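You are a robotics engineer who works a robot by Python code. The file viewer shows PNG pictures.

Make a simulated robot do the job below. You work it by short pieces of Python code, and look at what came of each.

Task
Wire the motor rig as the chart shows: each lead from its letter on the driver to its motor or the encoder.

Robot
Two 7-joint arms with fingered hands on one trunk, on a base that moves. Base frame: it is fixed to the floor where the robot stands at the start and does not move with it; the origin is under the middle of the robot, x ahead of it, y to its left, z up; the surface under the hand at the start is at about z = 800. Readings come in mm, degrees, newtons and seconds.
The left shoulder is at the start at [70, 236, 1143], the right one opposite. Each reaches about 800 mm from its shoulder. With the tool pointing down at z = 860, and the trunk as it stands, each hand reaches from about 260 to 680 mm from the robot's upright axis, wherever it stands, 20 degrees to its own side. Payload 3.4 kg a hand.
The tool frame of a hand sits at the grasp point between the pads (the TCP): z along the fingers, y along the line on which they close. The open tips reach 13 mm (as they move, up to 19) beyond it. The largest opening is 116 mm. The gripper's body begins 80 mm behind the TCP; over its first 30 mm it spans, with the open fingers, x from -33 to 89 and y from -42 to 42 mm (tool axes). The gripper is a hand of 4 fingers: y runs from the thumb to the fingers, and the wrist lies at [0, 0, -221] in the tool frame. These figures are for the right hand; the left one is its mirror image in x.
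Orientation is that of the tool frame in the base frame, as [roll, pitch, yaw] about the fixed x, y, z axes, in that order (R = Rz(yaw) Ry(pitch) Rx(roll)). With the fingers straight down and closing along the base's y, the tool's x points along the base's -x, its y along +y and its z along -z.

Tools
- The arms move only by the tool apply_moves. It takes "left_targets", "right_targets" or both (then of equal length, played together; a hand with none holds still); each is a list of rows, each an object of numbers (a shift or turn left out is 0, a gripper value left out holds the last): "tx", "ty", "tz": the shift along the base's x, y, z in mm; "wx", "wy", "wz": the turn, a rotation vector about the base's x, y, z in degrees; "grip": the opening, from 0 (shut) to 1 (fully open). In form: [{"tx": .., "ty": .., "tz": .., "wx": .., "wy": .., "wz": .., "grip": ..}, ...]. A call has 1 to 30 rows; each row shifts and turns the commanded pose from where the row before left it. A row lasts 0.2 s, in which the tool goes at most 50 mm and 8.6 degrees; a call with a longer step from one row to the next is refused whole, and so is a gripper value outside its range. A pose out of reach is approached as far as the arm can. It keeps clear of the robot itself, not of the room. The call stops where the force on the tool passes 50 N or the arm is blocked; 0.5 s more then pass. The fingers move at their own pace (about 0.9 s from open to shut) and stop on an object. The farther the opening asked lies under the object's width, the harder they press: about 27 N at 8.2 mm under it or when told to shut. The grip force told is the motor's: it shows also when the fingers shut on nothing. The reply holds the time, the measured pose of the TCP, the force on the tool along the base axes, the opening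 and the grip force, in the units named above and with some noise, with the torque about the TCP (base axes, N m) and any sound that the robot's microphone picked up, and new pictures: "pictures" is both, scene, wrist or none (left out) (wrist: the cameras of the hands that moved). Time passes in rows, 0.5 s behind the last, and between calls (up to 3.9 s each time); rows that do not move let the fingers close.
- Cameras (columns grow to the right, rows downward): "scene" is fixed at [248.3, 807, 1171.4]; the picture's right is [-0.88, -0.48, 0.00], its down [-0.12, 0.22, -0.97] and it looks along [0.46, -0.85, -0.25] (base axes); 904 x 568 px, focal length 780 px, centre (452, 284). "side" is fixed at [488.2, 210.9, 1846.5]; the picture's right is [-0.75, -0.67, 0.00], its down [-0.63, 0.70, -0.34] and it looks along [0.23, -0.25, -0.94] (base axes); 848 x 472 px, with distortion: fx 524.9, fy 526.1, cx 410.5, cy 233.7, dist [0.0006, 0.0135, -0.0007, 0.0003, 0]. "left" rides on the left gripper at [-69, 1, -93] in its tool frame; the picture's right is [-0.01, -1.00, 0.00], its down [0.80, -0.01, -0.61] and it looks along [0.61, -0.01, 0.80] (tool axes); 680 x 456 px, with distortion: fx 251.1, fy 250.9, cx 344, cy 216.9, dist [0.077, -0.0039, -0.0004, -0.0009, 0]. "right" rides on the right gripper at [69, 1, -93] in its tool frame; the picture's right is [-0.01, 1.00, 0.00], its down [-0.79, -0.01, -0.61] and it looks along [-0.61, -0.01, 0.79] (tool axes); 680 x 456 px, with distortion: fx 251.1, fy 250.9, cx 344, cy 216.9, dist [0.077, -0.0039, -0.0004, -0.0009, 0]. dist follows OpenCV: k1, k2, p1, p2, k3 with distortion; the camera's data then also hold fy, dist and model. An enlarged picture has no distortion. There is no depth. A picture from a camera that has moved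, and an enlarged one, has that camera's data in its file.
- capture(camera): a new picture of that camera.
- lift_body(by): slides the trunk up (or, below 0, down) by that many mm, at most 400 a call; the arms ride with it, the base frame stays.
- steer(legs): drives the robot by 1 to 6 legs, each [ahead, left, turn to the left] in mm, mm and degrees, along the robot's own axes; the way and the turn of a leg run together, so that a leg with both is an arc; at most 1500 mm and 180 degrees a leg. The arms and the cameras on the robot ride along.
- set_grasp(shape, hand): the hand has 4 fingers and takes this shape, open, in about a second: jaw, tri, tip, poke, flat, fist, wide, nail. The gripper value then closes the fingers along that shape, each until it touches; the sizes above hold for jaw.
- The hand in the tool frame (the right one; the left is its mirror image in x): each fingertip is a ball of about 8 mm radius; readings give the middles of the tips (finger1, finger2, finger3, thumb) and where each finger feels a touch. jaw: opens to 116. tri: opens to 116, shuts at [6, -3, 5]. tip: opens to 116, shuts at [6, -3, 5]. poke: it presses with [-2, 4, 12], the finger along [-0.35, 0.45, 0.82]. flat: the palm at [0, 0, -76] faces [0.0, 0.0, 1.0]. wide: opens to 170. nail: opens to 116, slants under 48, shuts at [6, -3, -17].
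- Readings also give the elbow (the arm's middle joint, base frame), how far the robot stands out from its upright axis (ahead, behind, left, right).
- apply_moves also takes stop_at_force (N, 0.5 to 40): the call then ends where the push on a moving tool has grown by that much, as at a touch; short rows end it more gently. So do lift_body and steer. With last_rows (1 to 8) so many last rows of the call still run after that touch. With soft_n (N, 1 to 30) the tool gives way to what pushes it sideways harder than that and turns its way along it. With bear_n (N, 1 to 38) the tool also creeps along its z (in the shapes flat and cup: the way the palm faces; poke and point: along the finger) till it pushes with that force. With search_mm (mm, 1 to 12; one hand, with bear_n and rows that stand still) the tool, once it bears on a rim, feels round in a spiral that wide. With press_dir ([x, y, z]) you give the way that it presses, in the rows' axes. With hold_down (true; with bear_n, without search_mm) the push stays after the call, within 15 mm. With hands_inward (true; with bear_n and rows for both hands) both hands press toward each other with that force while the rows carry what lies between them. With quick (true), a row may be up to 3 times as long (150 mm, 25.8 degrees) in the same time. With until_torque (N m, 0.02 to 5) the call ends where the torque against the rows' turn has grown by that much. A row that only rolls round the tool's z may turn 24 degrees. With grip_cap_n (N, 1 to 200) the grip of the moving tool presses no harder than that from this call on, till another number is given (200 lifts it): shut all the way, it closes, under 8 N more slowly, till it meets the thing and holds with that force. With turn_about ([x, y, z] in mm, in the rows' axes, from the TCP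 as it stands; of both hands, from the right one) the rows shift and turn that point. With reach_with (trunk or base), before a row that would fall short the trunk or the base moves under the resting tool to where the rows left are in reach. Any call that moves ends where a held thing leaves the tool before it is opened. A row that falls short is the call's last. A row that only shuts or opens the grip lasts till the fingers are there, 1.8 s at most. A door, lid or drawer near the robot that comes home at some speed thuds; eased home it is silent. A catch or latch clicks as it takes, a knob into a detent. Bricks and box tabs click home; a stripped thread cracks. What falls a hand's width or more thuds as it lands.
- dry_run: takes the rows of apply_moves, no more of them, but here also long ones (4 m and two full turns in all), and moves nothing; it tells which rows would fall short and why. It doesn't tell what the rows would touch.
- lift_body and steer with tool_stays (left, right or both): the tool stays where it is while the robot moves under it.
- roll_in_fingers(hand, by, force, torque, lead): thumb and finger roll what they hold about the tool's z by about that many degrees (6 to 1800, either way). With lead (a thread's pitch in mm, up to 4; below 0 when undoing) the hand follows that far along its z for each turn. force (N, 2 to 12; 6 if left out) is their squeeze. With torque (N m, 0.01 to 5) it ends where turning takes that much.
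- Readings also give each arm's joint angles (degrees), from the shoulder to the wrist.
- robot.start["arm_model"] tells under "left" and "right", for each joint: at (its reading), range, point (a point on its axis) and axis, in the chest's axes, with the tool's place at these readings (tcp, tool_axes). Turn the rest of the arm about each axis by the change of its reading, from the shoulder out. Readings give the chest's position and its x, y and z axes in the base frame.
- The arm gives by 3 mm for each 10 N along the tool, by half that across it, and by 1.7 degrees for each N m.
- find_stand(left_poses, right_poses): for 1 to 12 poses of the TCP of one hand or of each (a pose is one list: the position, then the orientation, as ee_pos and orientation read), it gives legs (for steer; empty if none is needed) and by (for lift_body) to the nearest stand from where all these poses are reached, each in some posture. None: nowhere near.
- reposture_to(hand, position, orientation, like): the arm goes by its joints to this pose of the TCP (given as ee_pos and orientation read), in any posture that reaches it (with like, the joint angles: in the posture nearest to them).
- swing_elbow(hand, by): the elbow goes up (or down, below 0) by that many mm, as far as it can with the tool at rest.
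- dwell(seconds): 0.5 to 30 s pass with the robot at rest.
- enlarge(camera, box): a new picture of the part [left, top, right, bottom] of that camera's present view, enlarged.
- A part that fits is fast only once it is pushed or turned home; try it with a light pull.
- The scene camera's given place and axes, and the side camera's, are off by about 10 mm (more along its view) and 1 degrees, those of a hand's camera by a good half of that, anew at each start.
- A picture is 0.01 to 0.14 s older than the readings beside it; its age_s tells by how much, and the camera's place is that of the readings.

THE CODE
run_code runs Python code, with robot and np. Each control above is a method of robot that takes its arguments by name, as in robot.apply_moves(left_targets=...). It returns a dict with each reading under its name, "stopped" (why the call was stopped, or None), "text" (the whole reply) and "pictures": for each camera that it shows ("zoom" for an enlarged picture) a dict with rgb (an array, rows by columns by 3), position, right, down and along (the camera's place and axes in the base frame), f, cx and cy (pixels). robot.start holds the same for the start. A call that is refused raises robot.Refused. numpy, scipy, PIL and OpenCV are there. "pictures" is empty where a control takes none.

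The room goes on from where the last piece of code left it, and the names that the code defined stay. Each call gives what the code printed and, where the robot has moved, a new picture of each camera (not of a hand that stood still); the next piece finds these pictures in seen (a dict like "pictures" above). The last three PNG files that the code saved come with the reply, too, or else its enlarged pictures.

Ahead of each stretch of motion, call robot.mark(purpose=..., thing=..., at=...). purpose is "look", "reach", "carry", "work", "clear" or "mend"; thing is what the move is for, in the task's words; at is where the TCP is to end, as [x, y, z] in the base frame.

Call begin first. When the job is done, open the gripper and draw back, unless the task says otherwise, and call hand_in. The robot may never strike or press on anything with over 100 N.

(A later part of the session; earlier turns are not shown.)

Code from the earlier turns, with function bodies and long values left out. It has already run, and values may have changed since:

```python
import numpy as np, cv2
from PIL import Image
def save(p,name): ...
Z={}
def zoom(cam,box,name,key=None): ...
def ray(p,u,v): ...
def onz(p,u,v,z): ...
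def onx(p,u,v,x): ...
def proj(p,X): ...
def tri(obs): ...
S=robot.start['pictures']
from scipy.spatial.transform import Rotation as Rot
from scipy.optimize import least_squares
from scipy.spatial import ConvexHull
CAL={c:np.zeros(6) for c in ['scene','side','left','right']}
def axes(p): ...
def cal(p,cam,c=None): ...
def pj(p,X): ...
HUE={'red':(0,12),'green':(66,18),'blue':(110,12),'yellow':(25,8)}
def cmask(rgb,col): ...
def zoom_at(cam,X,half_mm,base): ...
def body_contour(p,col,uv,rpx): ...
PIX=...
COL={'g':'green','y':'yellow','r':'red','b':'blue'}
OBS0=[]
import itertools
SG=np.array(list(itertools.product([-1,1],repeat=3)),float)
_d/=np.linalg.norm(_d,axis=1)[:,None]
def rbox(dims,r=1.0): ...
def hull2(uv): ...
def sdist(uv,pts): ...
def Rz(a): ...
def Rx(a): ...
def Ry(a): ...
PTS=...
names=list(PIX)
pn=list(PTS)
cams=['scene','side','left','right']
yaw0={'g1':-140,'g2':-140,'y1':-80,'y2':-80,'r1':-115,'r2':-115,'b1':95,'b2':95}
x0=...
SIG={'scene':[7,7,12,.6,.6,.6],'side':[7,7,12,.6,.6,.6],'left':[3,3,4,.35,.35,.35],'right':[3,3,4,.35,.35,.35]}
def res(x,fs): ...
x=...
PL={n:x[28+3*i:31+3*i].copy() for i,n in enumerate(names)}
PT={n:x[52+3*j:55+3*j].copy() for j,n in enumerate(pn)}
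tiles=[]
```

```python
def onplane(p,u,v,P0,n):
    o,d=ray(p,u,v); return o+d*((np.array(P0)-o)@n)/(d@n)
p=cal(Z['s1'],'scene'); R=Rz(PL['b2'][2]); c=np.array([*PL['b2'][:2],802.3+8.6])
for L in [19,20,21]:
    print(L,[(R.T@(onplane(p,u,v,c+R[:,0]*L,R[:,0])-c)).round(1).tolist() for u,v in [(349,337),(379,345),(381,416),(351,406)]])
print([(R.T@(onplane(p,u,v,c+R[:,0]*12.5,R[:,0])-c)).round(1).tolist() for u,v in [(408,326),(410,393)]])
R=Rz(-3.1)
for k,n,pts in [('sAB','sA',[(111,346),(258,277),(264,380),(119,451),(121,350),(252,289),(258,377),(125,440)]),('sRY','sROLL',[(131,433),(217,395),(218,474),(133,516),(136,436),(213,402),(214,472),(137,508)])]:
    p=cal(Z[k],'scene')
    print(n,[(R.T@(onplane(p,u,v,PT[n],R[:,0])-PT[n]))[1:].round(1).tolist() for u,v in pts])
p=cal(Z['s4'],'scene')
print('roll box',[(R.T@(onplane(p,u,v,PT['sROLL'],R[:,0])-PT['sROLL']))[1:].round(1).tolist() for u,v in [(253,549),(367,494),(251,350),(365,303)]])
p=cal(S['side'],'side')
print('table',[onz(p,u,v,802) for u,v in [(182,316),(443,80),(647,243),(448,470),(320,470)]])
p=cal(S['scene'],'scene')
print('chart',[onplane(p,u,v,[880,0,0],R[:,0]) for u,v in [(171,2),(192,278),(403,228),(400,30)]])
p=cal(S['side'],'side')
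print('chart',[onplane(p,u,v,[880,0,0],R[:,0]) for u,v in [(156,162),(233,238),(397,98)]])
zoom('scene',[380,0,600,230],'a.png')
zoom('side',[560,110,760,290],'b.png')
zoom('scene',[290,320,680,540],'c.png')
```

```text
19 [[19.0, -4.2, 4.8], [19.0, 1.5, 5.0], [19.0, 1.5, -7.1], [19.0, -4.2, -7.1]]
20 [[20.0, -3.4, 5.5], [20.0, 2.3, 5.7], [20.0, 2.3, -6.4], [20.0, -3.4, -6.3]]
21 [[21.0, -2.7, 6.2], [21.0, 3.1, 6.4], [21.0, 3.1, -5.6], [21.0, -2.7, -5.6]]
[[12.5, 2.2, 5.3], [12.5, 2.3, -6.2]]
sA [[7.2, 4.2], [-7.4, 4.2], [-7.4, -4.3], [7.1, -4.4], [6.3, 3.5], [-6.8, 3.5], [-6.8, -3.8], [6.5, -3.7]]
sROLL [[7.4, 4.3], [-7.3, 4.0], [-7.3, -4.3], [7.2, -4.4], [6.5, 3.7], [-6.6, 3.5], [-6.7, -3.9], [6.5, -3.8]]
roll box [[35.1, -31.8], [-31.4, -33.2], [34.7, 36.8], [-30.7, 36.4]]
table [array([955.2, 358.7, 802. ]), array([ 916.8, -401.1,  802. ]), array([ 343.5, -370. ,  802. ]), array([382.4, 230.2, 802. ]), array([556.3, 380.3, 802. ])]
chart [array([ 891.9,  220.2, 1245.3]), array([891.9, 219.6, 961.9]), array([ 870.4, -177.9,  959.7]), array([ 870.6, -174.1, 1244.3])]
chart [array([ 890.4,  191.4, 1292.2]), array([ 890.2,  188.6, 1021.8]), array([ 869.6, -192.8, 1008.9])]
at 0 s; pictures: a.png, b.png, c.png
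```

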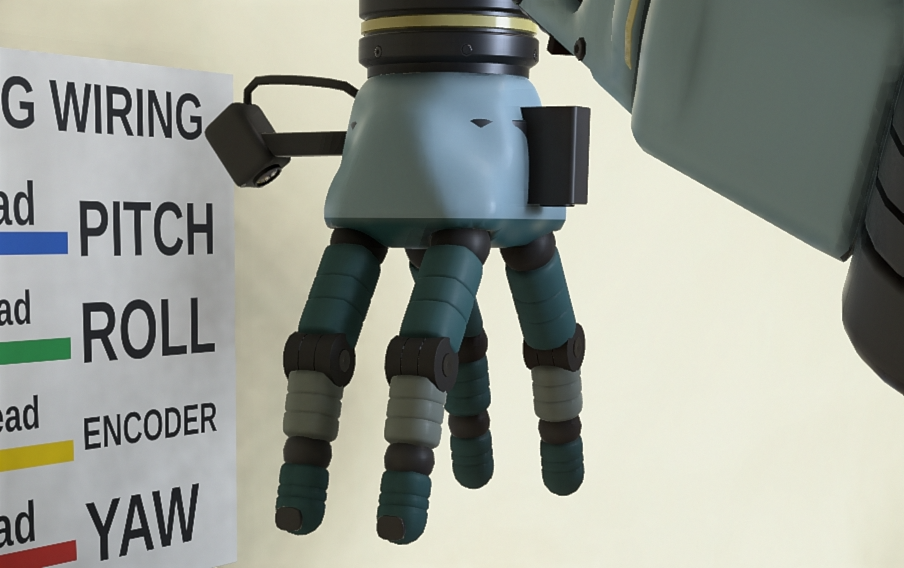

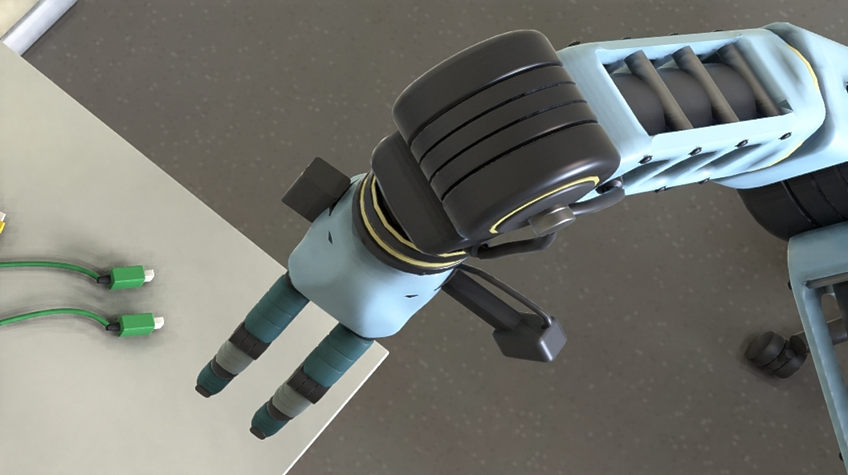

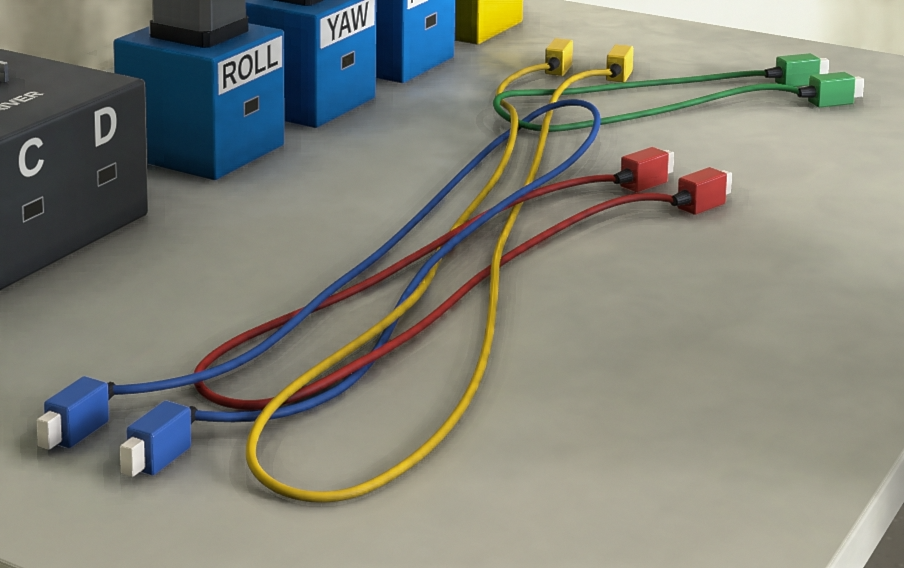

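```python
zoom('scene',[365,410,495,492],'a.png','x1')
zoom('scene',[460,335,590,417],'b.png','x2')
zoom('side',[365,195,500,355],'c.png','x3')
```

```text
at 0 s; pictures: a.png, b.png, c.png
```

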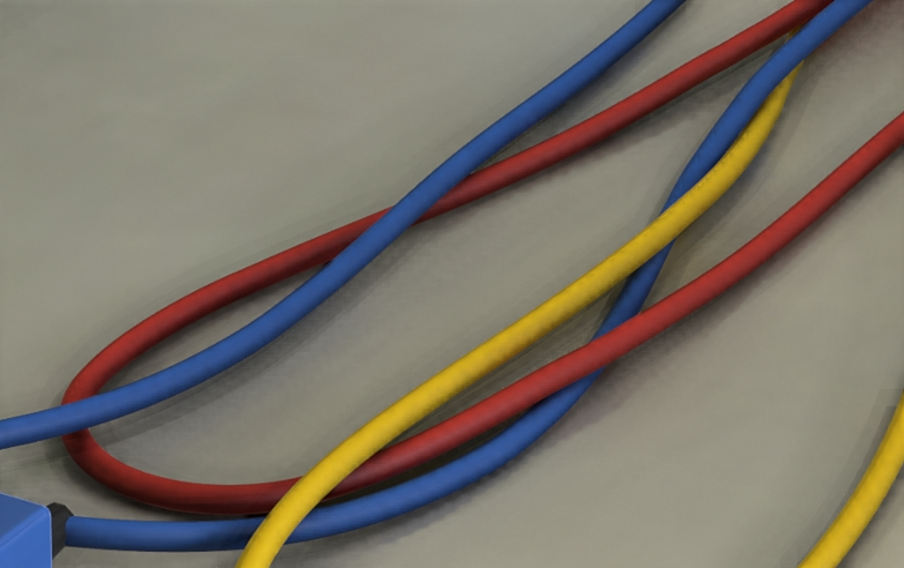

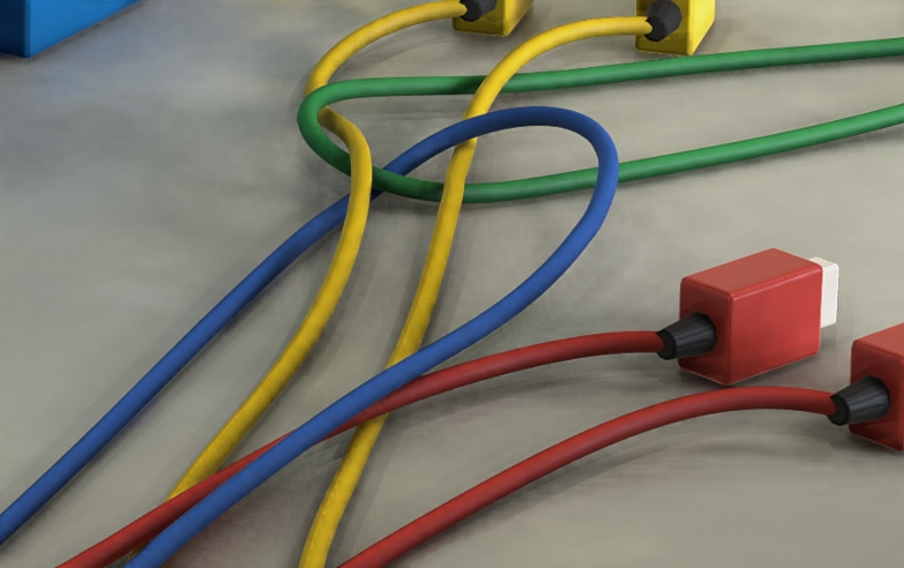

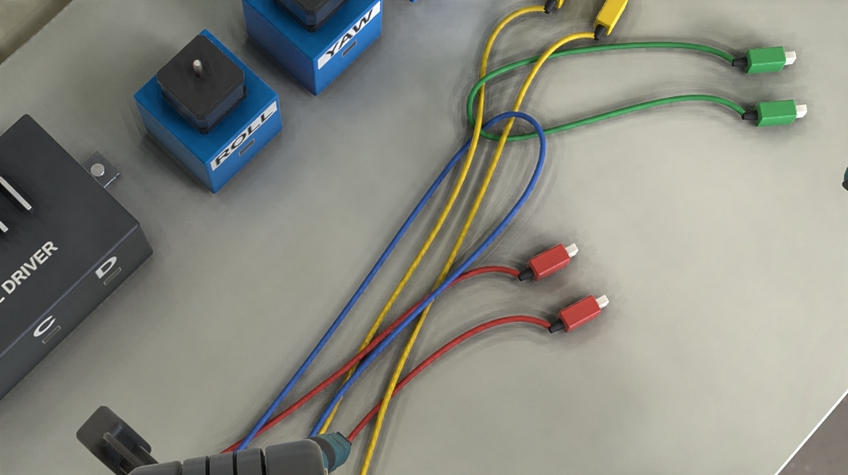

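```python
AM=robot.start['arm_model']
def fk(hand,q):
    m=AM[hand]; R=np.eye(3); t=np.zeros(3); pts=[]
    for i in range(7):
        a=np.array(m['axis'][i]); a=a/np.linalg.norm(a); p=np.array(m['point'][i]); pts.append(R@p+t)
        Ri=Rot.from_rotvec(a*np.radians(q[i]-m['at'][i])).as_matrix()
        t=t+R@(p-Ri@p); R=R@Ri
    return R@np.array(m['tcp'])+t, R@np.array(m['tool_axes']).T, np.array(pts)
def toolR(hand,psi,tilt=0):
    # psi: direction of the side away from the camera; tilt>0 raises the camera-side pair
    R0=np.diag([-1,1,-1.]) if hand=='right' else np.diag([1,-1,-1.])
    return Rz(psi)@Ry(tilt)@R0
def ik(hand,P,R,base,zc,q0,w=0.02):
    Rb=Rz(base[2]); c=np.array([base[0],base[1],zc])+Rb@[3,0,0]
    Pl=Rb.T@(np.array(P)-c); Rl=Rb.T@R; rg=np.array(AM[hand]['range'])
    def f(q):
        p,Rq,_=fk(hand,q); return np.concatenate([p-Pl,5*np.degrees(Rot.from_matrix(Rq@Rl.T).as_rotvec()),w*(q-q0)])
    s=least_squares(f,np.clip(q0,rg[:,0]+2.1,rg[:,1]-2.1),bounds=(rg[:,0]+2,rg[:,1]-2),max_nfev=60)
    return s.x,np.linalg.norm(s.fun[:6]),Rb@fk(hand,s.x)[2][3]+c
ZT=802.3
def pose_for(hand,X,psi,tilt=0):
    R=toolR(hand,psi,tilt); return np.array(X)-R@np.array([19 if hand=='left' else -19,0,8]),R
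jobs={'y1':'sENC','g1':'sROLL','g2':'sD','r1':'sYAW','r2':'sC','y2':'sA','b2':'sB','b1':'sPITCH'}
def test(hand,base,zc,keys):
    for n in keys:
        for nm,X,psi in [(n,[*PL[n][:2],ZT+10],PL[n][2]),(jobs[n],PT[jobs[n]]+[-14,0,3],-3.1)]:
            P,R=pose_for(hand,X,psi,3)
            if hand=='left': q0=np.array([60,30,-55,70,-80,85,np.clip(psi-base[2]+120,-165,165)])
            else: q0=np.array([60,30,-55,70,-80,85,np.clip(120-psi+base[2],-165,165)])
            q,e,el=ik(hand,P,R,base,zc,q0); print(hand,nm,q.round(),round(e,1),el.round())
print('A');test('left',(170,0,-42),1143,['y1','g1','g2','r1','r2','y2','b2','b1'])
print('B');test('right',(170,0,30),1143,['b2','b1'])
p=cal(S['side'],'side')
for z in [150,250,300]: print(z,[onz(p,u,v,z).round() for u,v in [(494,468),(520,425),(548,390),(580,383),(610,396),(682,462)]])
p=cal(S['left'],'left')
for z in [150,250,300]: print(z,[onz(p,u,v,z).round() for u,v in [(342,197),(344,228),(440,203),(435,226)]])
p=cal(S['scene'],'scene'); print([onz(p,u,v,740).round() for u,v in [(705,490),(740,435)]])
zoom('scene',[600,330,904,568],'a.png'); zoom('side',[460,250,848,472],'b.png')
```

```text
A
left y1 [  65.   34.  -72.   82. -110.   93.   96.] 0.0 [ 633.   76. 1051.]
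left sENC [  75.   18.  -74.   51. -105.   90.  161.] 0.0 [ 612.   -3. 1080.]
left g1 [  65.   21.  -77.   91. -115.   96.   64.] 0.0 [ 609.   21. 1036.]
left sROLL [ 51.  80. -61. 108. -96.  85. 156.] 0.0 [ 606.  281. 1108.]
left g2 [  62.   25.  -77.  101. -116.   98.   70.] 0.0 [ 612.   39. 1026.]
left sD [ 53. 102. -71. 111. -87.  73. 139.] 0.0 [ 550.  344. 1168.]
left r1 [  46.   67.  -66.  133. -114.   92.   84.] 0.0 [ 618.  238. 1060.]
left sYAW [  58.   59.  -62.   98. -103.   92.  163.] 0.0 [ 635.  199. 1069.]
left r2 [  44.   68.  -68.  141. -116.   92.   90.] 0.0 [ 614.  245. 1058.]
left sC [ 54. 108. -76. 109. -84.  70. 129.] 0.0 [ 525.  359. 1184.]
left y2 [  64.   33.  -73.   88. -111.   94.  103.] 0.0 [ 630.   73. 1045.]
left sA [ 58. 117. -86. 100. -78.  67. 109.] 0.0 [ 491.  375. 1196.]
left b2 [ -0. 138. -75. 128. -28.  15. 170.] 0.0 [ 521.  274. 1330.]
left sB [ 56. 113. -81. 105. -81.  68. 120.] 0.0 [ 505.  369. 1193.]
left b1 [ -4. 136. -69. 120. -25.  20. 170.] 0.0 [ 537.  270. 1320.]
left sPITCH [  66.   40.  -68.   80. -106.   94.  165.] 0.0 [ 641.  103. 1063.]
B
right b2 [  73.   -2.  -81.   52. -110.   90.   84.] 0.0 [ 557.   -8. 1068.]
right sB [  81.   -9.  -77.   12. -103.   86.  144.] 0.9 [ 541.   22. 1107.]
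right b1 [  75.   -5.  -81.   38. -108.   88.   74.] 0.0 [ 548.    8. 1078.]
right sPITCH [ 51.  89. -64. 107. -92.  80. 141.] 0.0 [ 512. -391. 1134.]
150 [array([216., 149., 150.]), array([230.,   4., 150.]), array([ 225., -133.,  150.]), array([ 163., -214.,  150.]), array([  71., -243.,  150.]), array([-191., -225.,  150.])]
250 [array([233., 153., 250.]), array([245.,  17., 250.]), array([ 241., -112.,  250.]), array([ 182., -189.,  250.]), array([  96., -216.,  250.]), array([-150., -199.,  250.])]
300 [array([241., 155., 300.]), array([253.,  23., 300.]), array([ 249., -102.,  300.]), array([ 192., -176.,  300.]), array([ 109., -202.,  300.]), array([-130., -186.,  300.])]
150 [array([-55., 212., 150.]), array([-251.,  200.,  150.]), array([ -85., -266.,  150.]), array([-230., -276.,  150.])]
250 [array([ 10., 212., 250.]), array([-167.,  201.,  250.]), array([ -17., -219.,  250.]), array([-148., -228.,  250.])]
300 [array([ 42., 212., 300.]), array([-125.,  202.,  300.]), array([  18., -195.,  300.]), array([-107., -204.,  300.])]
[array([375.,  -4., 740.]), array([ 364., -171.,  740.])]
at 0 s; pictures: a.png, b.png
```

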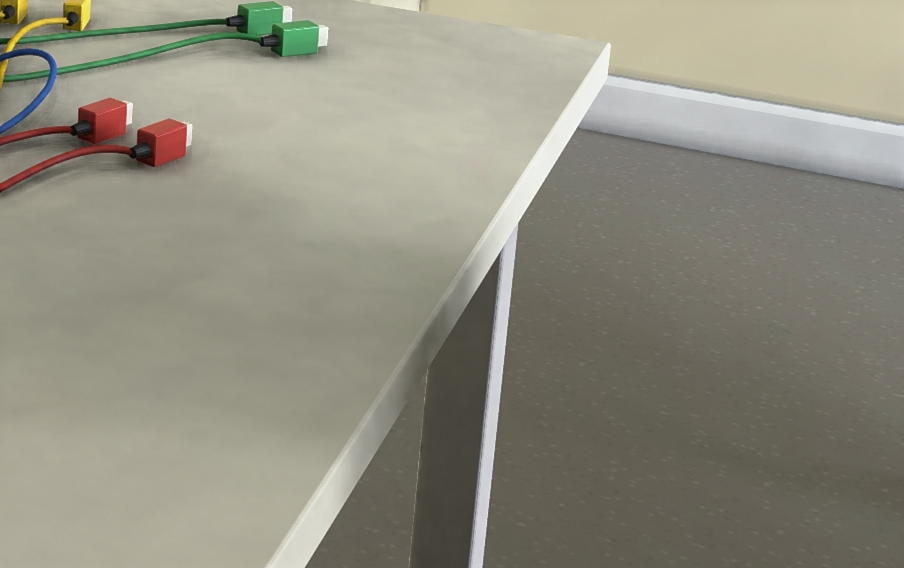

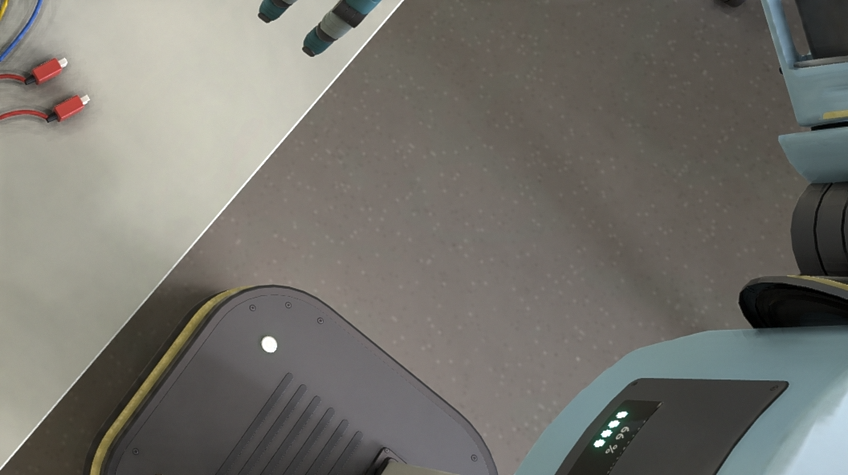

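```python
def unit(v): v=np.array(v,float); return v/np.linalg.norm(v,axis=-1,keepdims=True)
def dec3(Rm,ax):
    # R = R(a1,t1) R(a2,t2) R(a3,t3); two solutions, vectorised
    a1,a2,a3=[unit(a) for a in ax]; v=Rm@a3
    A=a1@a3-(a1@a2)*(a2@a3); B=a1@np.cross(a2,a3); C=v@a1-(a1@a2)*(a2@a3)
    ph=np.arctan2(B,A); d=np.arccos(np.clip(C/np.hypot(A,B),-1,1)); out=[]
    def ang(a,u,w):
        u=u-(u@a)[...,None]*a; w=w-(w@a)[...,None]*a; return np.arctan2(np.cross(u,w)@a,(u*w).sum(-1))
    for sg in (1,-1):
        t2=ph+sg*d; R2=Rot.from_rotvec(t2[:,None]*a2).as_matrix(); t1=ang(a1,R2@a3,v)
        R1=Rot.from_rotvec(t1[:,None]*a1).as_matrix(); R3=np.swapaxes(R1@R2,1,2)@Rm
        t3=ang(a3,np.tile(a2,(len(Rm),1)),R3@a2); out.append(np.degrees(np.stack([t1,t2,t3],1)))
    return out
PHI=np.radians(np.arange(-180,180,4.))
def allik(hand,P,R,base,zc):
    m=AM[hand]; at=np.array(m['at']); rg=np.array(m['range']); pt=np.array(m['point']); ax=unit(m['axis'])
    Rb=Rz(base[2]); c=np.array([base[0],base[1],zc])+Rb@[5,0,0]
    Pl=Rb.T@(np.array(P)-c); Rl=Rb.T@R; T0=np.array(m['tool_axes']).T
    W=Pl-Rl[:,2]*221.4; Sh=pt[1]; D=np.linalg.norm(W-Sh)
    g=np.arange(2,144.1,1.); Wg=pt[3]+Rot.from_rotvec(np.radians(g-at[3])[:,None]*ax[3]).apply(pt[5]-pt[3]); dg=np.linalg.norm(Wg-Sh,axis=1)
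    k=dg.argmax()
    if D>dg.max() or D<dg.min(): return None
    q4=np.interp(-D,-dg[k:],g[k:]); R4=Rot.from_rotvec(np.radians(q4-at[3])*ax[3]).as_matrix(); W0=pt[3]+R4@(pt[5]-pt[3])
    u0=unit(W0-Sh); u=unit(W-Sh); Ra=Rot.align_vectors([u],[u0])[0].as_matrix()
    Rs=Rot.from_rotvec(PHI[:,None]*u).as_matrix()@Ra
    Rw=np.swapaxes(Rs@R4,1,2)@Rl@T0.T; wrap=lambda a:(a+180)%360-180
    Q=[]
    for s in dec3(Rs,ax[:3]):
        for w in dec3(Rw,ax[4:]):
            Q.append(np.concatenate([wrap(s+at[:3]),np.full((len(PHI),1),q4),wrap(w+at[4:]),(Rs@(pt[3]-Sh)+Sh)@Rb.T+c],1))
    Q=np.concatenate(Q); Q=Q[(Q[:,5]>0)&(np.abs(Q[:,1])<=150)&(Q[:,2]<30)&(Q[:,0]>0)]
    mg=np.minimum(Q[:,:7]-rg[:,0],rg[:,1]-Q[:,:7]).min(1)
    return Q,mg
def poses(hand,keys):
    o=[]
    for n in keys:
        for nm,X,psi in [(n,[*PL[n][:2],ZT+10],PL[n][2]),(jobs[n],PT[jobs[n]]+[-14,0,3],-3.1)]:
            o.append((nm,*pose_for(hand,X,psi,3)))
    return o
def score(hand,ps,base,zc,show=False):
    w=[]
    for nm,P,R in ps:
        r=allik(hand,P,R,base,zc)
        if r is None or not len(r[1]): w.append(-99); 
        else:
            i=r[1].argmax(); w.append(r[1][i])
            if show: print(nm,r[0][i].round(),round(r[1][i]),(r[1]>3).sum()*4)
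    return min(w)
for keys in (['y1','g1','g2','r1','r2','y2'],['y1','g1','g2','r1','r2','y2','b2','b1']):
    ps=poses('left',keys); o=[]
    for bx in (100,130,160,190):
        for by in (-50,0,50):
            for h in (-25,-35,-45,-55):
                for zc in (1143,1200,1260,1320):
                    o.append((score('left',ps,(bx,by,h),zc),bx,by,h,zc))
    o.sort(reverse=True); print([tuple(np.round(a)) for a in np.array(o[:8]).tolist()].__repr__().replace('np.float64',''))
    score('left',ps,o[0][1:4],o[0][4],True)
```

```text
[((25.0), (100.0), (-50.0), (-55.0), (1320.0)), ((25.0), (130.0), (0.0), (-55.0), (1320.0)), ((23.0), (190.0), (0.0), (-45.0), (1320.0)), ((23.0), (160.0), (-50.0), (-45.0), (1320.0)), ((22.0), (130.0), (-50.0), (-55.0), (1320.0)), ((20.0), (190.0), (-50.0), (-45.0), (1320.0)), ((20.0), (100.0), (-50.0), (-45.0), (1260.0)), ((19.0), (160.0), (0.0), (-55.0), (1320.0))]
y1 [  57.   52.  -93.   69. -100.   59.   85.  588.    9. 1215.] 54 116
sENC [  45.   29.  -38.   42. -131.   78.  141.  539.  -62. 1160.] 31 128
g1 [  59.   45.  -99.   87. -114.   62.   62.  580.  -23. 1208.] 48 116
sROLL [  48.   85.  -94.   81.  -82.   46.  133.  577.  151. 1284.] 39 16
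g2 [  57.   49. -100.   96. -120.   63.   69.  583.   -2. 1207.] 44 104
sD [   5.   93.  -66.   74.  -57.   37.  106.  566.  174. 1311.] 54 28
r1 [  17.   81.  -69.  112. -126.   51.   77.  569.  155. 1257.] 32 16
sYAW [   2.   52.   -8.   77. -125.   80.  136.  529.  120. 1149.] 35 116
r2 [  16.   83.  -74.  119. -134.   50.   86.  568.  160. 1262.] 25 16
sC [  22.   93.  -89.   68.  -44.   37.   91.  562.  181. 1309.] 54 48
y2 [  56.   53.  -92.   77. -105.   60.   94.  588.   15. 1214.] 55 112
sA [   9.   86.  -95.   43.   -9.   46.   59.  559.  178. 1271.] 41 68
[((25.0), (130.0), (0.0), (-55.0), (1320.0)), ((22.0), (130.0), (-50.0), (-55.0), (1320.0)), ((20.0), (190.0), (0.0), (-45.0), (1320.0)), ((19.0), (160.0), (0.0), (-55.0), (1320.0)), ((18.0), (100.0), (0.0), (-55.0), (1260.0)), ((17.0), (160.0), (0.0), (-45.0), (1260.0)), ((17.0), (160.0), (-50.0), (-55.0), (1320.0)), ((15.0), (160.0), (-50.0), (-35.0), (1260.0))]
y1 [  57.   44.  -90.   66. -103.   62.   90.  607.   25. 1202.] 53 120
sENC [  51.   21.  -42.   33. -132.   76.  144.  553.  -56. 1170.] 28 124
g1 [  57.   35.  -94.   79. -115.   66.   63.  589.  -12. 1189.] 49 116
sROLL [   9.   80.  -46.   87.  -97.   54.  146.  599.  205. 1256.] 26 24
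g2 [  59.   38. -100.   89. -118.   65.   71.  598.    1. 1196.] 46 112
sD [   3.   95.  -61.   86.  -72.   36.  125.  597.  223. 1319.] 47 16
r1 [   7.   70.  -53.  113. -132.   64.   79.  586.  194. 1208.] 31 36
sYAW [   7.   46.  -11.   80. -131.   84.  142.  551.  146. 1130.] 30 116
r2 [   5.   71.  -57.  119. -138.   63.   86.  585.  200. 1211.] 25 32
sC [  17.   97.  -81.   82.  -60.   33.  110.  592.  232. 1325.] 50 40
y2 [  59.   44.  -95.   73. -105.   62.   99.  609.   23. 1207.] 52 124
sA [  18.   95.  -97.   67.  -25.   33.   73.  588.  237. 1317.] 50 72
b2 [   2.  100.  -97.   95.   40.   10.  103.  587.  238. 1341.] 47 28
sB [  25.   97.  -95.   76.  -46.   32.   93.  587.  239. 1324.] 50 64
b1 [  15.   99. -103.   87.    1.   14.  141.  583.  243. 1333.] 31 32
sPITCH [  27.   35.  -25.   65. -136.   85.  145.  559.   57. 1127.] 27 120
at 0 s; pictures: none, as the robot has not moved
```

```python
ST=robot.start
def cur(hand,r=None):
    r=ST if r is None else r
    return np.array(r[hand+'_ee_pos'],float),Rot.from_euler('xyz',r[hand+'_orientation'],degrees=True).as_matrix()
def row(dP,w,g=None):
    d=dict(tx=float(dP[0]),ty=float(dP[1]),tz=float(dP[2]),wx=float(w[0]),wy=float(w[1]),wz=float(w[2]))
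    if g is not None: d['grip']=float(g)
    return d
def rv(R1,R0): return np.degrees(Rot.from_matrix(R1@R0.T).as_rotvec())
def dry_chain(hand,ps,base,zc):
    P0,R0=cur(hand); Rb=Rz(base[2]); rows=[]
    for nm,P,R in ps:
        Pl=Rb.T@(P-[base[0],base[1],0])+[0,0,1143-zc]; Rl=Rb.T@R
        rows.append(row(Pl-P0,rv(Rl,R0))); P0,R0=Pl,Rl
    try: return robot.dry_run(**{hand+'_targets':rows})
    except robot.Refused as e: return {'text':str(e)}
for base,zc in [((150,0,-45),1143),((150,0,-45),1270),((140,0,-52),1310)]:
    print(base,zc)
    for keys in (['y1','g1'],['y1','r1'],['g2','r2'],['r2','y2'],['y2','b2'],['y2','b2','b1']):
        r=dry_chain('left',poses('left',keys),base,zc); print(keys,r['text'][:420])
print(r.keys())
```

```text
(150, 0, -45) 1143
['y1', 'g1'] every row is in reach
left fingertips at the last pose, as now bent (base frame): [[429.0, 354.0, 844.0], [458.0, 379.0, 842.0], [370.0, 478.0, 842.0], [341.0, 452.0, 844.0]]
['y1', 'r1'] every row is in reach
left fingertips at the last pose, as now bent (base frame): [[496.0, 280.0, 844.0], [524.0, 305.0, 842.0], [436.0, 404.0, 842.0], [408.0, 378.0, 844.0]]
['g2', 'r2'] every row is in reach
left fingertips at the last pose, as now bent (base frame): [[311.0, 486.0, 844.0], [339.0, 511.0, 842.0], [251.0, 609.0, 842.0], [223.0, 584.0, 844.0]]
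['r2', 'y2'] every row is in reach
left fingertips at the last pose, as now bent (base frame): [[239.0, 566.0, 844.0], [268.0, 591.0, 842.0], [179.0, 689.0, 842.0], [151.0, 664.0, 844.0]]
['y2', 'b2'] every row is in reach
left fingertips at the last pose, as now bent (base frame): [[275.0, 526.0, 844.0], [303.0, 551.0, 842.0], [215.0, 649.0, 842.0], [187.0, 624.0, 844.0]]
['y2', 'b2', 'b1'] every row is in reach
left fingertips at the last pose, as now bent (base frame): [[562.0, 207.0, 844.0], [590.0, 232.0, 842.0], [502.0, 330.0, 842.0], [474.0, 305.0, 844.0]]
(150, 0, -45) 1270
['y1', 'g1'] every row is in reach
left fingertips at the last pose, as now bent (base frame): [[429.0, 354.0, 717.0], [458.0, 379.0, 715.0], [370.0, 478.0, 715.0], [341.0, 452.0, 717.0]]
['y1', 'r1'] every row is in reach
left fingertips at the last pose, as now bent (base frame): [[496.0, 280.0, 717.0], [524.0, 305.0, 715.0], [436.0, 404.0, 715.0], [408.0, 378.0, 717.0]]
['g2', 'r2'] every row is in reach
left fingertips at the last pose, as now bent (base frame): [[311.0, 486.0, 717.0], [339.0, 511.0, 715.0], [251.0, 609.0, 715.0], [223.0, 584.0, 717.0]]
['r2', 'y2'] every row is in reach
left fingertips at the last pose, as now bent (base frame): [[239.0, 566.0, 717.0], [268.0, 591.0, 715.0], [179.0, 689.0, 715.0], [151.0, 664.0, 717.0]]
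['y2', 'b2'] every row is in reach
left fingertips at the last pose, as now bent (base frame): [[275.0, 526.0, 717.0], [303.0, 551.0, 715.0], [215.0, 649.0, 715.0], [187.0, 624.0, 717.0]]
['y2', 'b2', 'b1'] left hand would fall short: row 6 (row 6: joint 1, 2 at its end (1 is at the shoulder); short by 138.0 mm and 27.0 degrees; another posture of the arm reaches the last pose; with reach_with the robot looks for a place from which the rows are in reach)
left fingertips at the last pose, as now bent (base frame): [[562.0, 207.0, 717.0], [590.0, 232.0, 715.0], [502.0, 330.0, 715.0], [474.0, 305.0, 717.0]]
(140, 0, -52) 1310
['y1', 'g1'] every row is in reach
left fingertips at the last pose, as now bent (base frame): [[389.0, 412.0, 677.0], [414.0, 440.0, 675.0], [315.0, 527.0, 675.0], [290.0, 498.0, 677.0]]
['y1', 'r1'] every row is in reach
left fingertips at the last pose, as now bent (base frame): [[464.0, 347.0, 677.0], [489.0, 375.0, 675.0], [390.0, 462.0, 675.0], [365.0, 433.0, 677.0]]
['g2', 'r2'] every row is in reach
left fingertips at the last pose, as now bent (base frame): [[255.0, 528.0, 677.0], [280.0, 557.0, 675.0], [181.0, 644.0, 675.0], [156.0, 615.0, 677.0]]
['r2', 'y2'] every row is in reach
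left fingertips at the last pose, as now bent (base frame): [[175.0, 599.0, 677.0], [200.0, 627.0, 675.0], [100.0, 714.0, 675.0], [75.0, 685.0, 677.0]]
['y2', 'b2'] every row is in reach
left fingertips at the last pose, as now bent (base frame): [[215.0, 563.0, 677.0], [240.0, 592.0, 675.0], [141.0, 679.0, 675.0], [116.0, 650.0, 677.0]]
['y2', 'b2', 'b1'] left hand would fall short: row 6 (row 6: joint 1, 7 at its end (1 is at the shoulder); short by 213.0 mm and 42.0 degrees; another posture of the arm reaches the last pose; with reach_with the robot looks for a place from which the rows are in reach)
left fingertips at the last pose, as now bent (base frame): [[539.0, 282.0, 677.0], [564.0, 310.0, 675.0], [464.0, 397.0, 675.0], [439.0, 368.0, 677.0]]
dict_keys(['stopped', 'text', 'left hand would fall short', 'left fingertips at the last pose, as now bent (base frame)', 'pictures'])
at 0 s; pictures: scene, side
```

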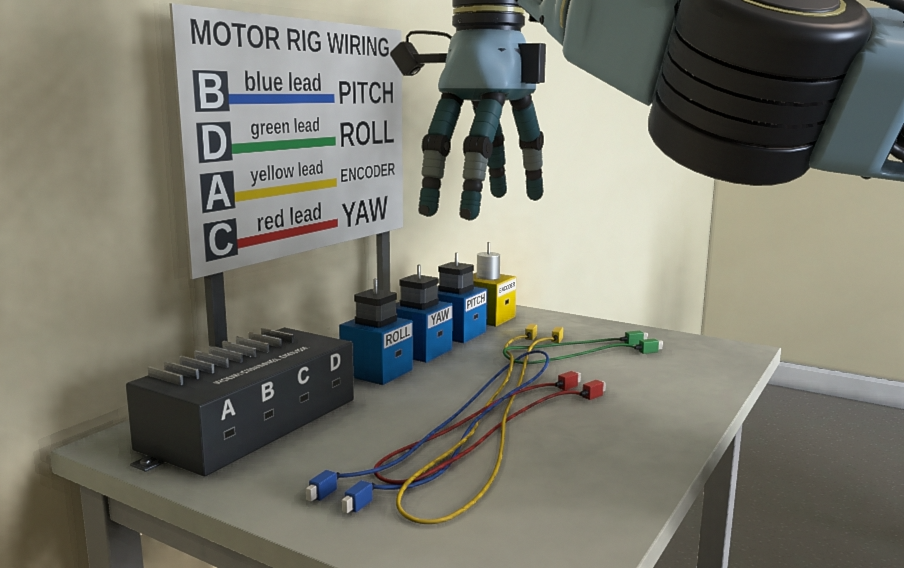

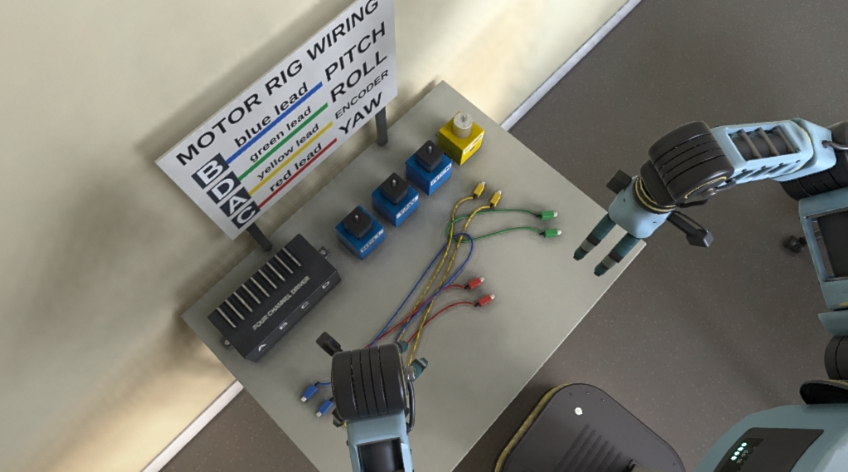

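```python
robot.mark(purpose='reach',thing='yellow lead',at=[680,-250,1076])
ST=robot.steer(legs=[[143,50,-45]])
print(ST['text'])
```

```text
clock: 2.6
left_ee_pos: [676.0, -251.5, 1076.6]
left_orientation: [-180.0, -0.1, 134.2]
left_force: [0.0, -0.1, 0.4]
left_moment: [-0.01, 0.02, -0.01]
left_width: 116.1
left_grip_force: 0.0
left_shape: jaw
left_fingertips: [[-19.7, 66.2, 4.8], [18.6, 66.2, 4.3], [19.5, -65.6, 4.8], [-18.2, -66.6, 4.7]]
left_joint angles: [94.3, 33.6, -67.2, 73.5, -93.9, 115.1, -50.2]
left_elbow: [625.8, 23.8, 1170.7]
right_ee_pos: [306.3, -453.7, 1093.7]
right_orientation: [-180.0, 0.0, 134.3]
right_force: [-1.0, -0.1, 0.1]
right_moment: [0.0, 0.0, 0.0]
right_width: 116.0
right_grip_force: 0.0
right_shape: jaw
right_fingertips: [[19.1, 66.2, 5.3], [-18.9, 65.6, 5.1], [-19.2, -66.0, 5.8], [19.6, -66.0, 4.1]]
right_joint angles: [97.7, 47.2, -67.9, 104.2, -77.2, 115.2, 150.9]
right_elbow: [37.5, -494.9, 1181.9]
trunk travel left (down, up): [-650.0, 290.0]
robot x, y, heading: [143.4, -8.0, -45.7]
stands out: [640.0, 263.0, 440.0, 492.0]
chest position: [147.4, -10.2, 1143.0]
chest axes: [[0.697, -0.7171, -0.0024], [0.7171, 0.697, 0.0002], [0.0015, -0.0018, 1.0]]
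at 3 s; pictures: scene, right, left, side
```

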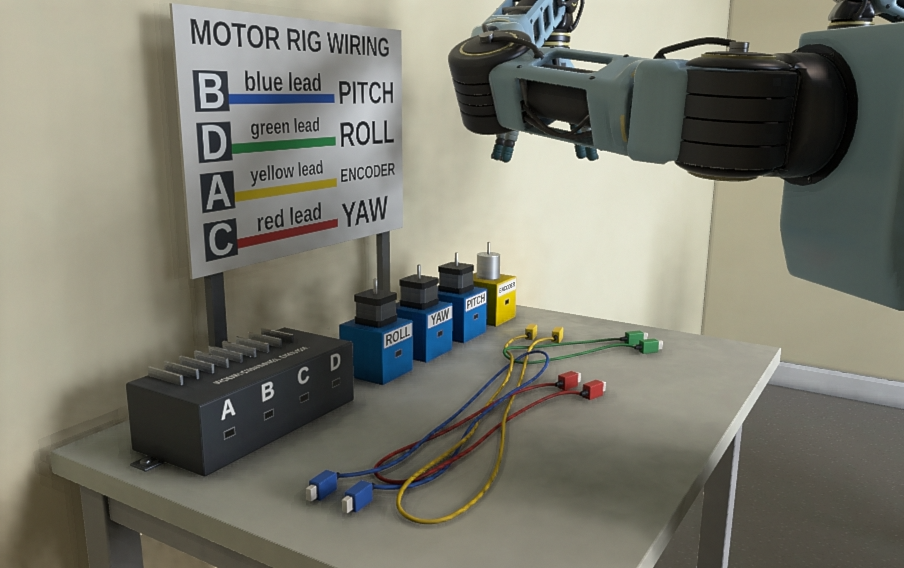

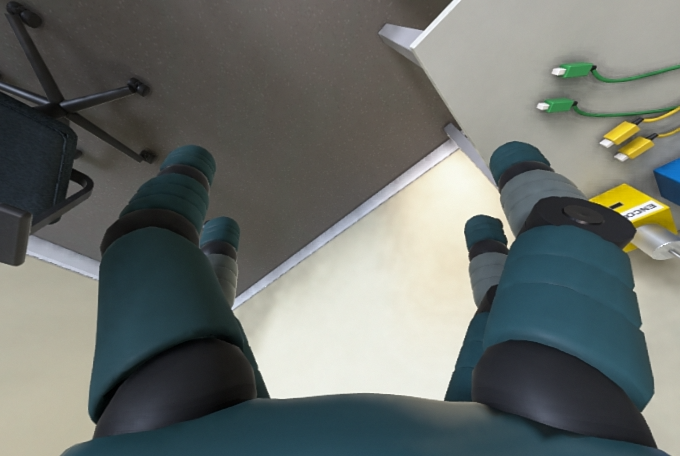

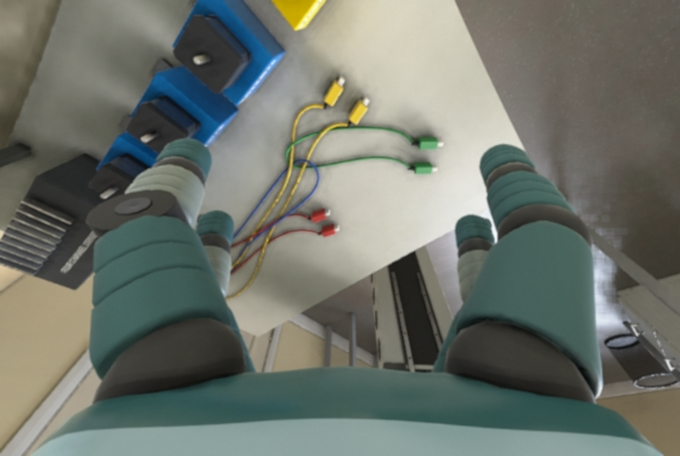

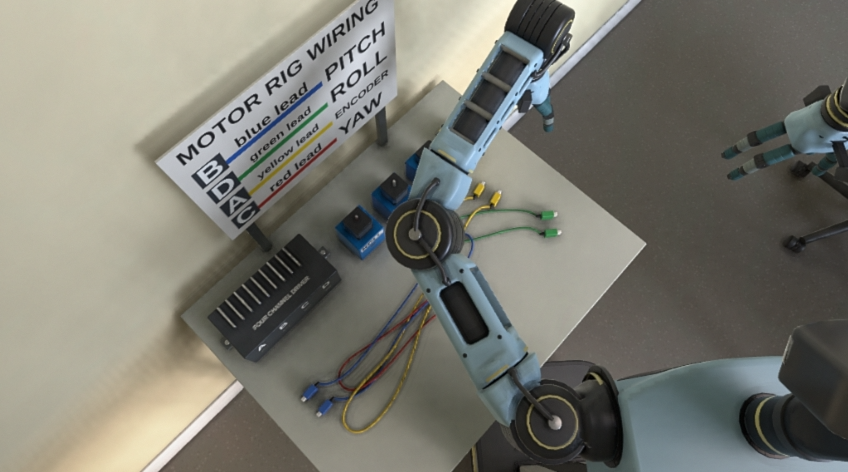

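```python
for i in range(3):
    r=robot.capture(camera='left'); p=r['pictures']['left']; print(p['position'].tolist(),p['along'].tolist(),[k for k in r.keys()])
from scipy.ndimage import map_coordinates
DIM=np.array([24.9,12.5,17.2])   # length, narrow, wide
CH={'red':(0.86,0.5),'green':(-0.85,0.52),'blue':(0.2,-0.98),'yellow':(0.0,1.0)}
def colness(p,col):
    k='_c'+col
    if k not in p:
        lab=cv2.cvtColor(np.asarray(p['rgb']).astype(np.float32)/255,cv2.COLOR_RGB2Lab)
        c=(lab[...,1]*CH[col][0]+lab[...,2]*CH[col][1])/(lab[...,0]+25)*80
        p[k]=cv2.GaussianBlur(c,(0,0),1.0)
    return p[k]
def edges(p,pc,X,col,w,n=90):
    uv=pj(pc,X); H,_=hull2(uv); Hc=np.vstack([H,H[:1]]); seg=np.diff(Hc,axis=0); L=np.linalg.norm(seg,axis=1); cs=np.r_[0,np.cumsum(L)]
    s=np.linspace(0,cs[-1],n,endpoint=False); i=np.searchsorted(cs,s,side='right')-1
    P=Hc[i]+seg[i]*((s-cs[i])/L[i])[:,None]; N=np.stack([seg[i,1],-seg[i,0]],1)/L[i][:,None]
    N*=np.sign(((P-H.mean(0))*N).sum(1))[:,None]
    t=np.arange(-w-3,w+3.01,0.5); Q=P[:,None]+t[None,:,None]*N[:,None]
    im=colness(p,col); V=map_coordinates(im,[Q[...,1]-.5,Q[...,0]-.5],order=1,mode='nearest')
    G=V[:,:-8]-V[:,8:]; j=G.argmax(1); g=G.max(1); tt=t[4:-4]
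    out=[]
    for a in range(n):
        lo,hi=max(0,j[a]-4),min(len(tt),j[a]+5); ww=np.clip(G[a,lo:hi]-0.5*g[a],0,None)
        if g[a]>6 and 0<j[a]<len(tt)-1 and 2<P[a,0]<im.shape[1]-2 and 2<P[a,1]<im.shape[0]-2: out.append(P[a]+N[a]*(tt[lo:hi]@ww/ww.sum()))
    return np.array(out).reshape(-1,2)
def plugX(n,dim=None,zt=None,pl=None):
    dim=DIM if dim is None else dim; zt=ZT if zt is None else zt; pl=PL[n] if pl is None else pl
    flat=n.endswith('f'); d=[dim[0],dim[2],dim[1]] if flat else dim
    return rbox(d)@Rz(pl[2]).T+[pl[0],pl[1],zt+d[2]/2]
def rob(e,fs): return np.sign(e)*np.sqrt(2*np.log1p(0.5*(e/fs)**2))
def mmpx(pc,X): return pc['f']/((np.array(X)-pc['position'])@pc['along'])
def observe(n,cam,p,ws=(6,3,1.2)):
    # edge points of plug n in picture p, by a free 2-D shift of the model
    pc=cal(p,cam); X=plugX(n); r=mmpx(pc,X.mean(0)); sh=np.zeros(3)
    for w in ws:
        Xs=plugX(n,pl=PL[n]+sh); E=edges(p,pc,Xs,COL[n[0]],w*r)
        if len(E)<15: return None
        sh=least_squares(lambda s:np.r_[rob(sdist(pj(pc,plugX(n,pl=PL[n]+s)),E)/r,w/5),s*[.02,.02,.02]],sh).x
    return (n,cam,p,E,r),sh
def sheet(obs,name='a.png',cols=5):
    tiles=[]
    for n,c,p,E,r in obs:
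        im=np.array(p['rgb']).astype(np.uint8).copy()
        cv2.polylines(im,[hull2(pj(cal(p,c),plugX(n)))[0].round().astype(np.int32)],True,(255,0,255),1)
        for e in E: cv2.circle(im,tuple(e.round().astype(int)),2,(0,255,255),-1)
        tiles.append(cv2.resize(im,(1600//cols,1000//cols),interpolation=cv2.INTER_AREA))
    while len(tiles)%cols: tiles.append(np.zeros_like(tiles[0]))
    Image.fromarray(np.vstack([np.hstack(tiles[i:i+cols]) for i in range(0,len(tiles),cols)])).save(name)
OBS=[]
for n,c,p,con,r in OBS0:
    if n=='g1' and c=='scene': continue
    o=observe(n,c,p,(1.5,1.2)); OBS.append(o[0])
new=[]
for c,ns in [('left',['y1','y2','g1','g2','r1','r2']),('right',['y1','y2','g1','g2'])]:
    for n in ns:
        p=zoom_at(c,plugX(n).mean(0),28,seen[c]); o=observe(n,c,p); print(c,n,o[1],len(o[0][3])); new.append(o[0])
OBS+=new; sheet(new)
```

```text
[724.8, -300.3, 1169.3] [-0.4265, 0.4315, -0.795] ['stopped', 'text', 'taken', 'pictures']
[724.8, -300.3, 1169.3] [-0.4265, 0.4315, -0.795] ['stopped', 'text', 'taken', 'pictures']
[724.8, -300.3, 1169.3] [-0.4265, 0.4315, -0.795] ['stopped', 'text', 'taken', 'pictures']
left y1 [ 1.1 -2.9  0.1] 84
left y2 [ 1.2 -3.  -0.4] 84
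left g1 [ 1.8 -3.4 -0. ] 82
left g2 [ 2.1 -3.5 -0.3] 82
left r1 [ 2.3 -5.4 -0. ] 79
left r2 [ 2.7 -5.7  0. ] 80
right y1 [ 2.  -3.4  0.3] 88
right y2 [ 1.6 -3.6  0.4] 90
right g1 [ 1.8 -4.4  0.3] 81
right g2 [ 1.6 -4.5  0.3] 82
at 3 s; pictures: a.png
```

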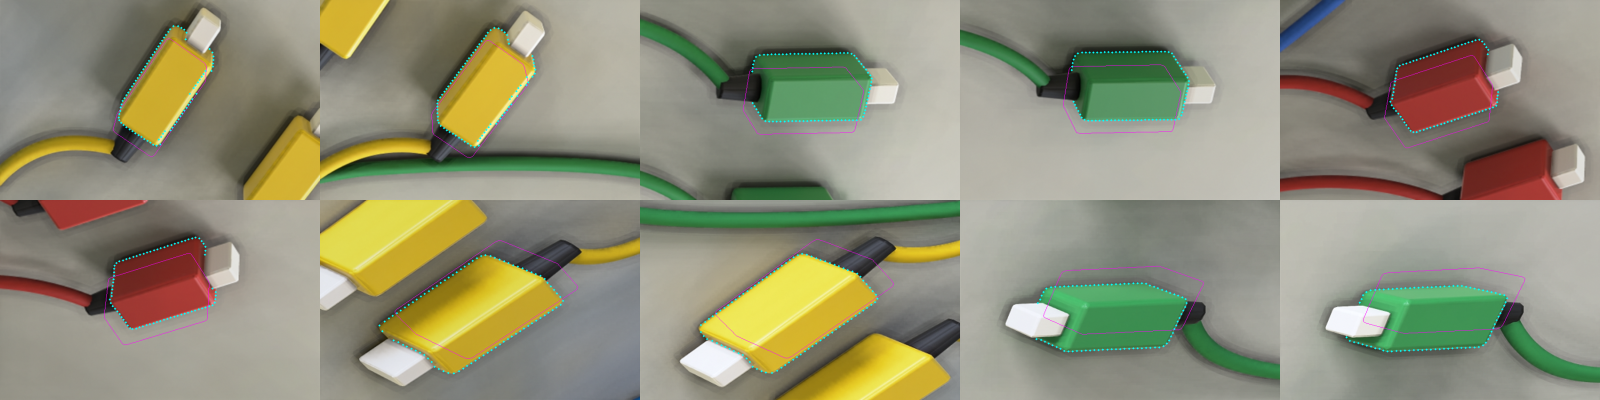

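```python
PTO=[(n,c,Z[k],np.array([u,v],float),1.0) for n in PTS for c,k,u,v in PTS[n]]
PCOR={}   # per-stop corrections of the hand camera's place
def pkey(c,p): return (c,)+tuple(np.round(p['position'],1))
def BA(iters=6,verbose=True,psig=(0.35,0.04)):
    global ZT,DIM
    V={('cal',c):CAL[c].copy() for c in cams}; V['dim']=DIM.copy(); V['zt']=np.array([ZT])
    blocks=[]
    def camof(V,c,p):
        q=cal(p,c,V[('cal',c)])
        return cal(q,c,V[pkey(c,p)]) if c in('left','right') else q
    def ck(c,p):
        if c in('left','right'):
            k=pkey(c,p)
            if k not in V:
                V[k]=PCOR.get(k,np.zeros(6)).copy(); blocks.append(([k],lambda V,k=k:V[k]/np.repeat(psig,3)))
            return [('cal',c),k]
        return [('cal',c)]
    for n,c,p,E,r in OBS:
        V[('pl',n)]=PL[n].copy(); sg=max(0.12,0.8/r)
        blocks.append((ck(c,p)+[('pl',n),'dim','zt'],lambda V,n=n,c=c,p=p,E=E,r=r,sg=sg:0.4*rob(sdist(pj(camof(V,c,p),plugX(n,V['dim'],V['zt'][0],V[('pl',n)])),E)/r,sg)))
    for n,c,p,uv,sg in PTO:
        V[('pt',n)]=PT[n].copy()
        blocks.append((ck(c,p)+[('pt',n)],lambda V,n=n,c=c,p=p,uv=uv,sg=sg:rob(pj(camof(V,c,p),V[('pt',n)])[0]-uv,2*sg)*2))
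    sk=[k for k in V if k[0]=='pt' and k[1][0]=='s']
    blocks.append((sk,lambda V:(lambda z:(z-z.mean())/0.15)(np.array([V[k][2] for k in sk]))))
    for c in cams: blocks.append(([('cal',c)],lambda V,c=c:V[('cal',c)]/SIG[c]))
    off={}; N=0
    for k in V: off[k]=N; N+=len(V[k])
    for it in range(iters):
        Hh=np.eye(N)*1e-4; g=np.zeros(N); cost=0
        for ks,f in blocks:
            r0=f(V); idx=[]; J=[]
            for k in ks:
                for j in range(len(V[k])):
                    V[k][j]+=1e-3; J.append((f(V)-r0)/1e-3); V[k][j]-=1e-3; idx.append(off[k]+j)
            J=np.array(J).T; Hh[np.ix_(idx,idx)]+=J.T@J; g[idx]+=J.T@r0; cost+=r0@r0
        d=-np.linalg.solve(Hh,g); best=None
        for st in (1,0.5,0.25,0.1):
            W={k:V[k]+st*d[off[k]:off[k]+len(V[k])] for k in V}; cs=sum((lambda r:r@r)(f(W)) for _,f in blocks)
            if best is None or cs<best[0]: best=(cs,W)
            else: break
        if best[0]<cost: V=best[1]
        if cost-best[0]<0.3: break
    sd=np.sqrt(np.diag(np.linalg.inv(Hh)))
    for k in V:
        if k[0]=='cal': CAL[k[1]]=V[k]
        elif k[0]=='pl': PL[k[1]]=V[k]
        elif k[0]=='pt': PT[k[1]]=V[k]
        elif k[0] in('left','right'): PCOR[k]=V[k]
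    DIM=V['dim']; ZT=float(V['zt'][0])
    if verbose:
        print('cost',round(cost,1),it,'dim',DIM.round(2).tolist(),'zt',round(ZT,2),'+-',sd[off['zt']].round(2))
        print('left',CAL['left'].round(2).tolist(),sd[off[('cal','left')]:][:6].round(2).tolist())
BA(20)
for n in PL: print(n,PL[n])
for n in PT: print(n,PT[n])
print({k:v.round(2).tolist() for k,v in PCOR.items()})
```

```text
cost 484.3 5 dim [25.36, 12.73, 17.37] zt 802.11 +- 2.5
left [6.18, 2.02, -3.98, -0.56, -0.38, -0.18] [1.44, 1.99, 2.19, 0.07, 0.08, 0.06]
g1 [ 534.3 -286.6 -134. ]
g2 [ 505.5 -258.8 -134.1]
y1 [ 677.9 -238.1  -80.6]
y2 [ 638.6 -244.8  -80.5]
r1 [ 559.2  -72.1 -111.8]
r2 [ 522.   -57.5 -111.6]
b1 [663.3 290.1  89.2]
b2 [623.5 291.   88.7]
sROLL [760.8   3.5 835.9]
sYAW [755.2 -95.7 835.8]
sPITCH [ 749.5 -194.9  835.8]
sENC [ 743.3 -293.8  835.8]
tROLL [795.7   1.7 928.3]
tYAW [789.5 -96.7 928.5]
tPITCH [ 784.3 -196.5  928.4]
tENC [ 778.5 -295.9  928.1]
sA [777.1 288.  835.9]
sB [774.1 234.6 835.9]
sC [770.9 181.2 835.9]
sD [767.6 127.6 835.9]
{('right', np.float64(362.4), np.float64(-193.5), np.float64(1185.3)): [-0.14, 0.39, 0.01, -0.04, 0.0, -0.0], ('left', np.float64(613.4), np.float64(210.9), np.float64(1168.6)): [-0.08, 0.07, -0.08, 0.03, 0.01, 0.01], ('left', np.float64(724.8), np.float64(-300.3), np.float64(1169.3)): [0.16, -0.04, 0.05, -0.03, -0.02, -0.01], ('right', np.float64(259.6), np.float64(-405.0), np.float64(1186.5)): [0.06, -0.32, -0.02, 0.04, -0.01, 0.01]}
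at 3 s; pictures: none, as the robot has not moved
```

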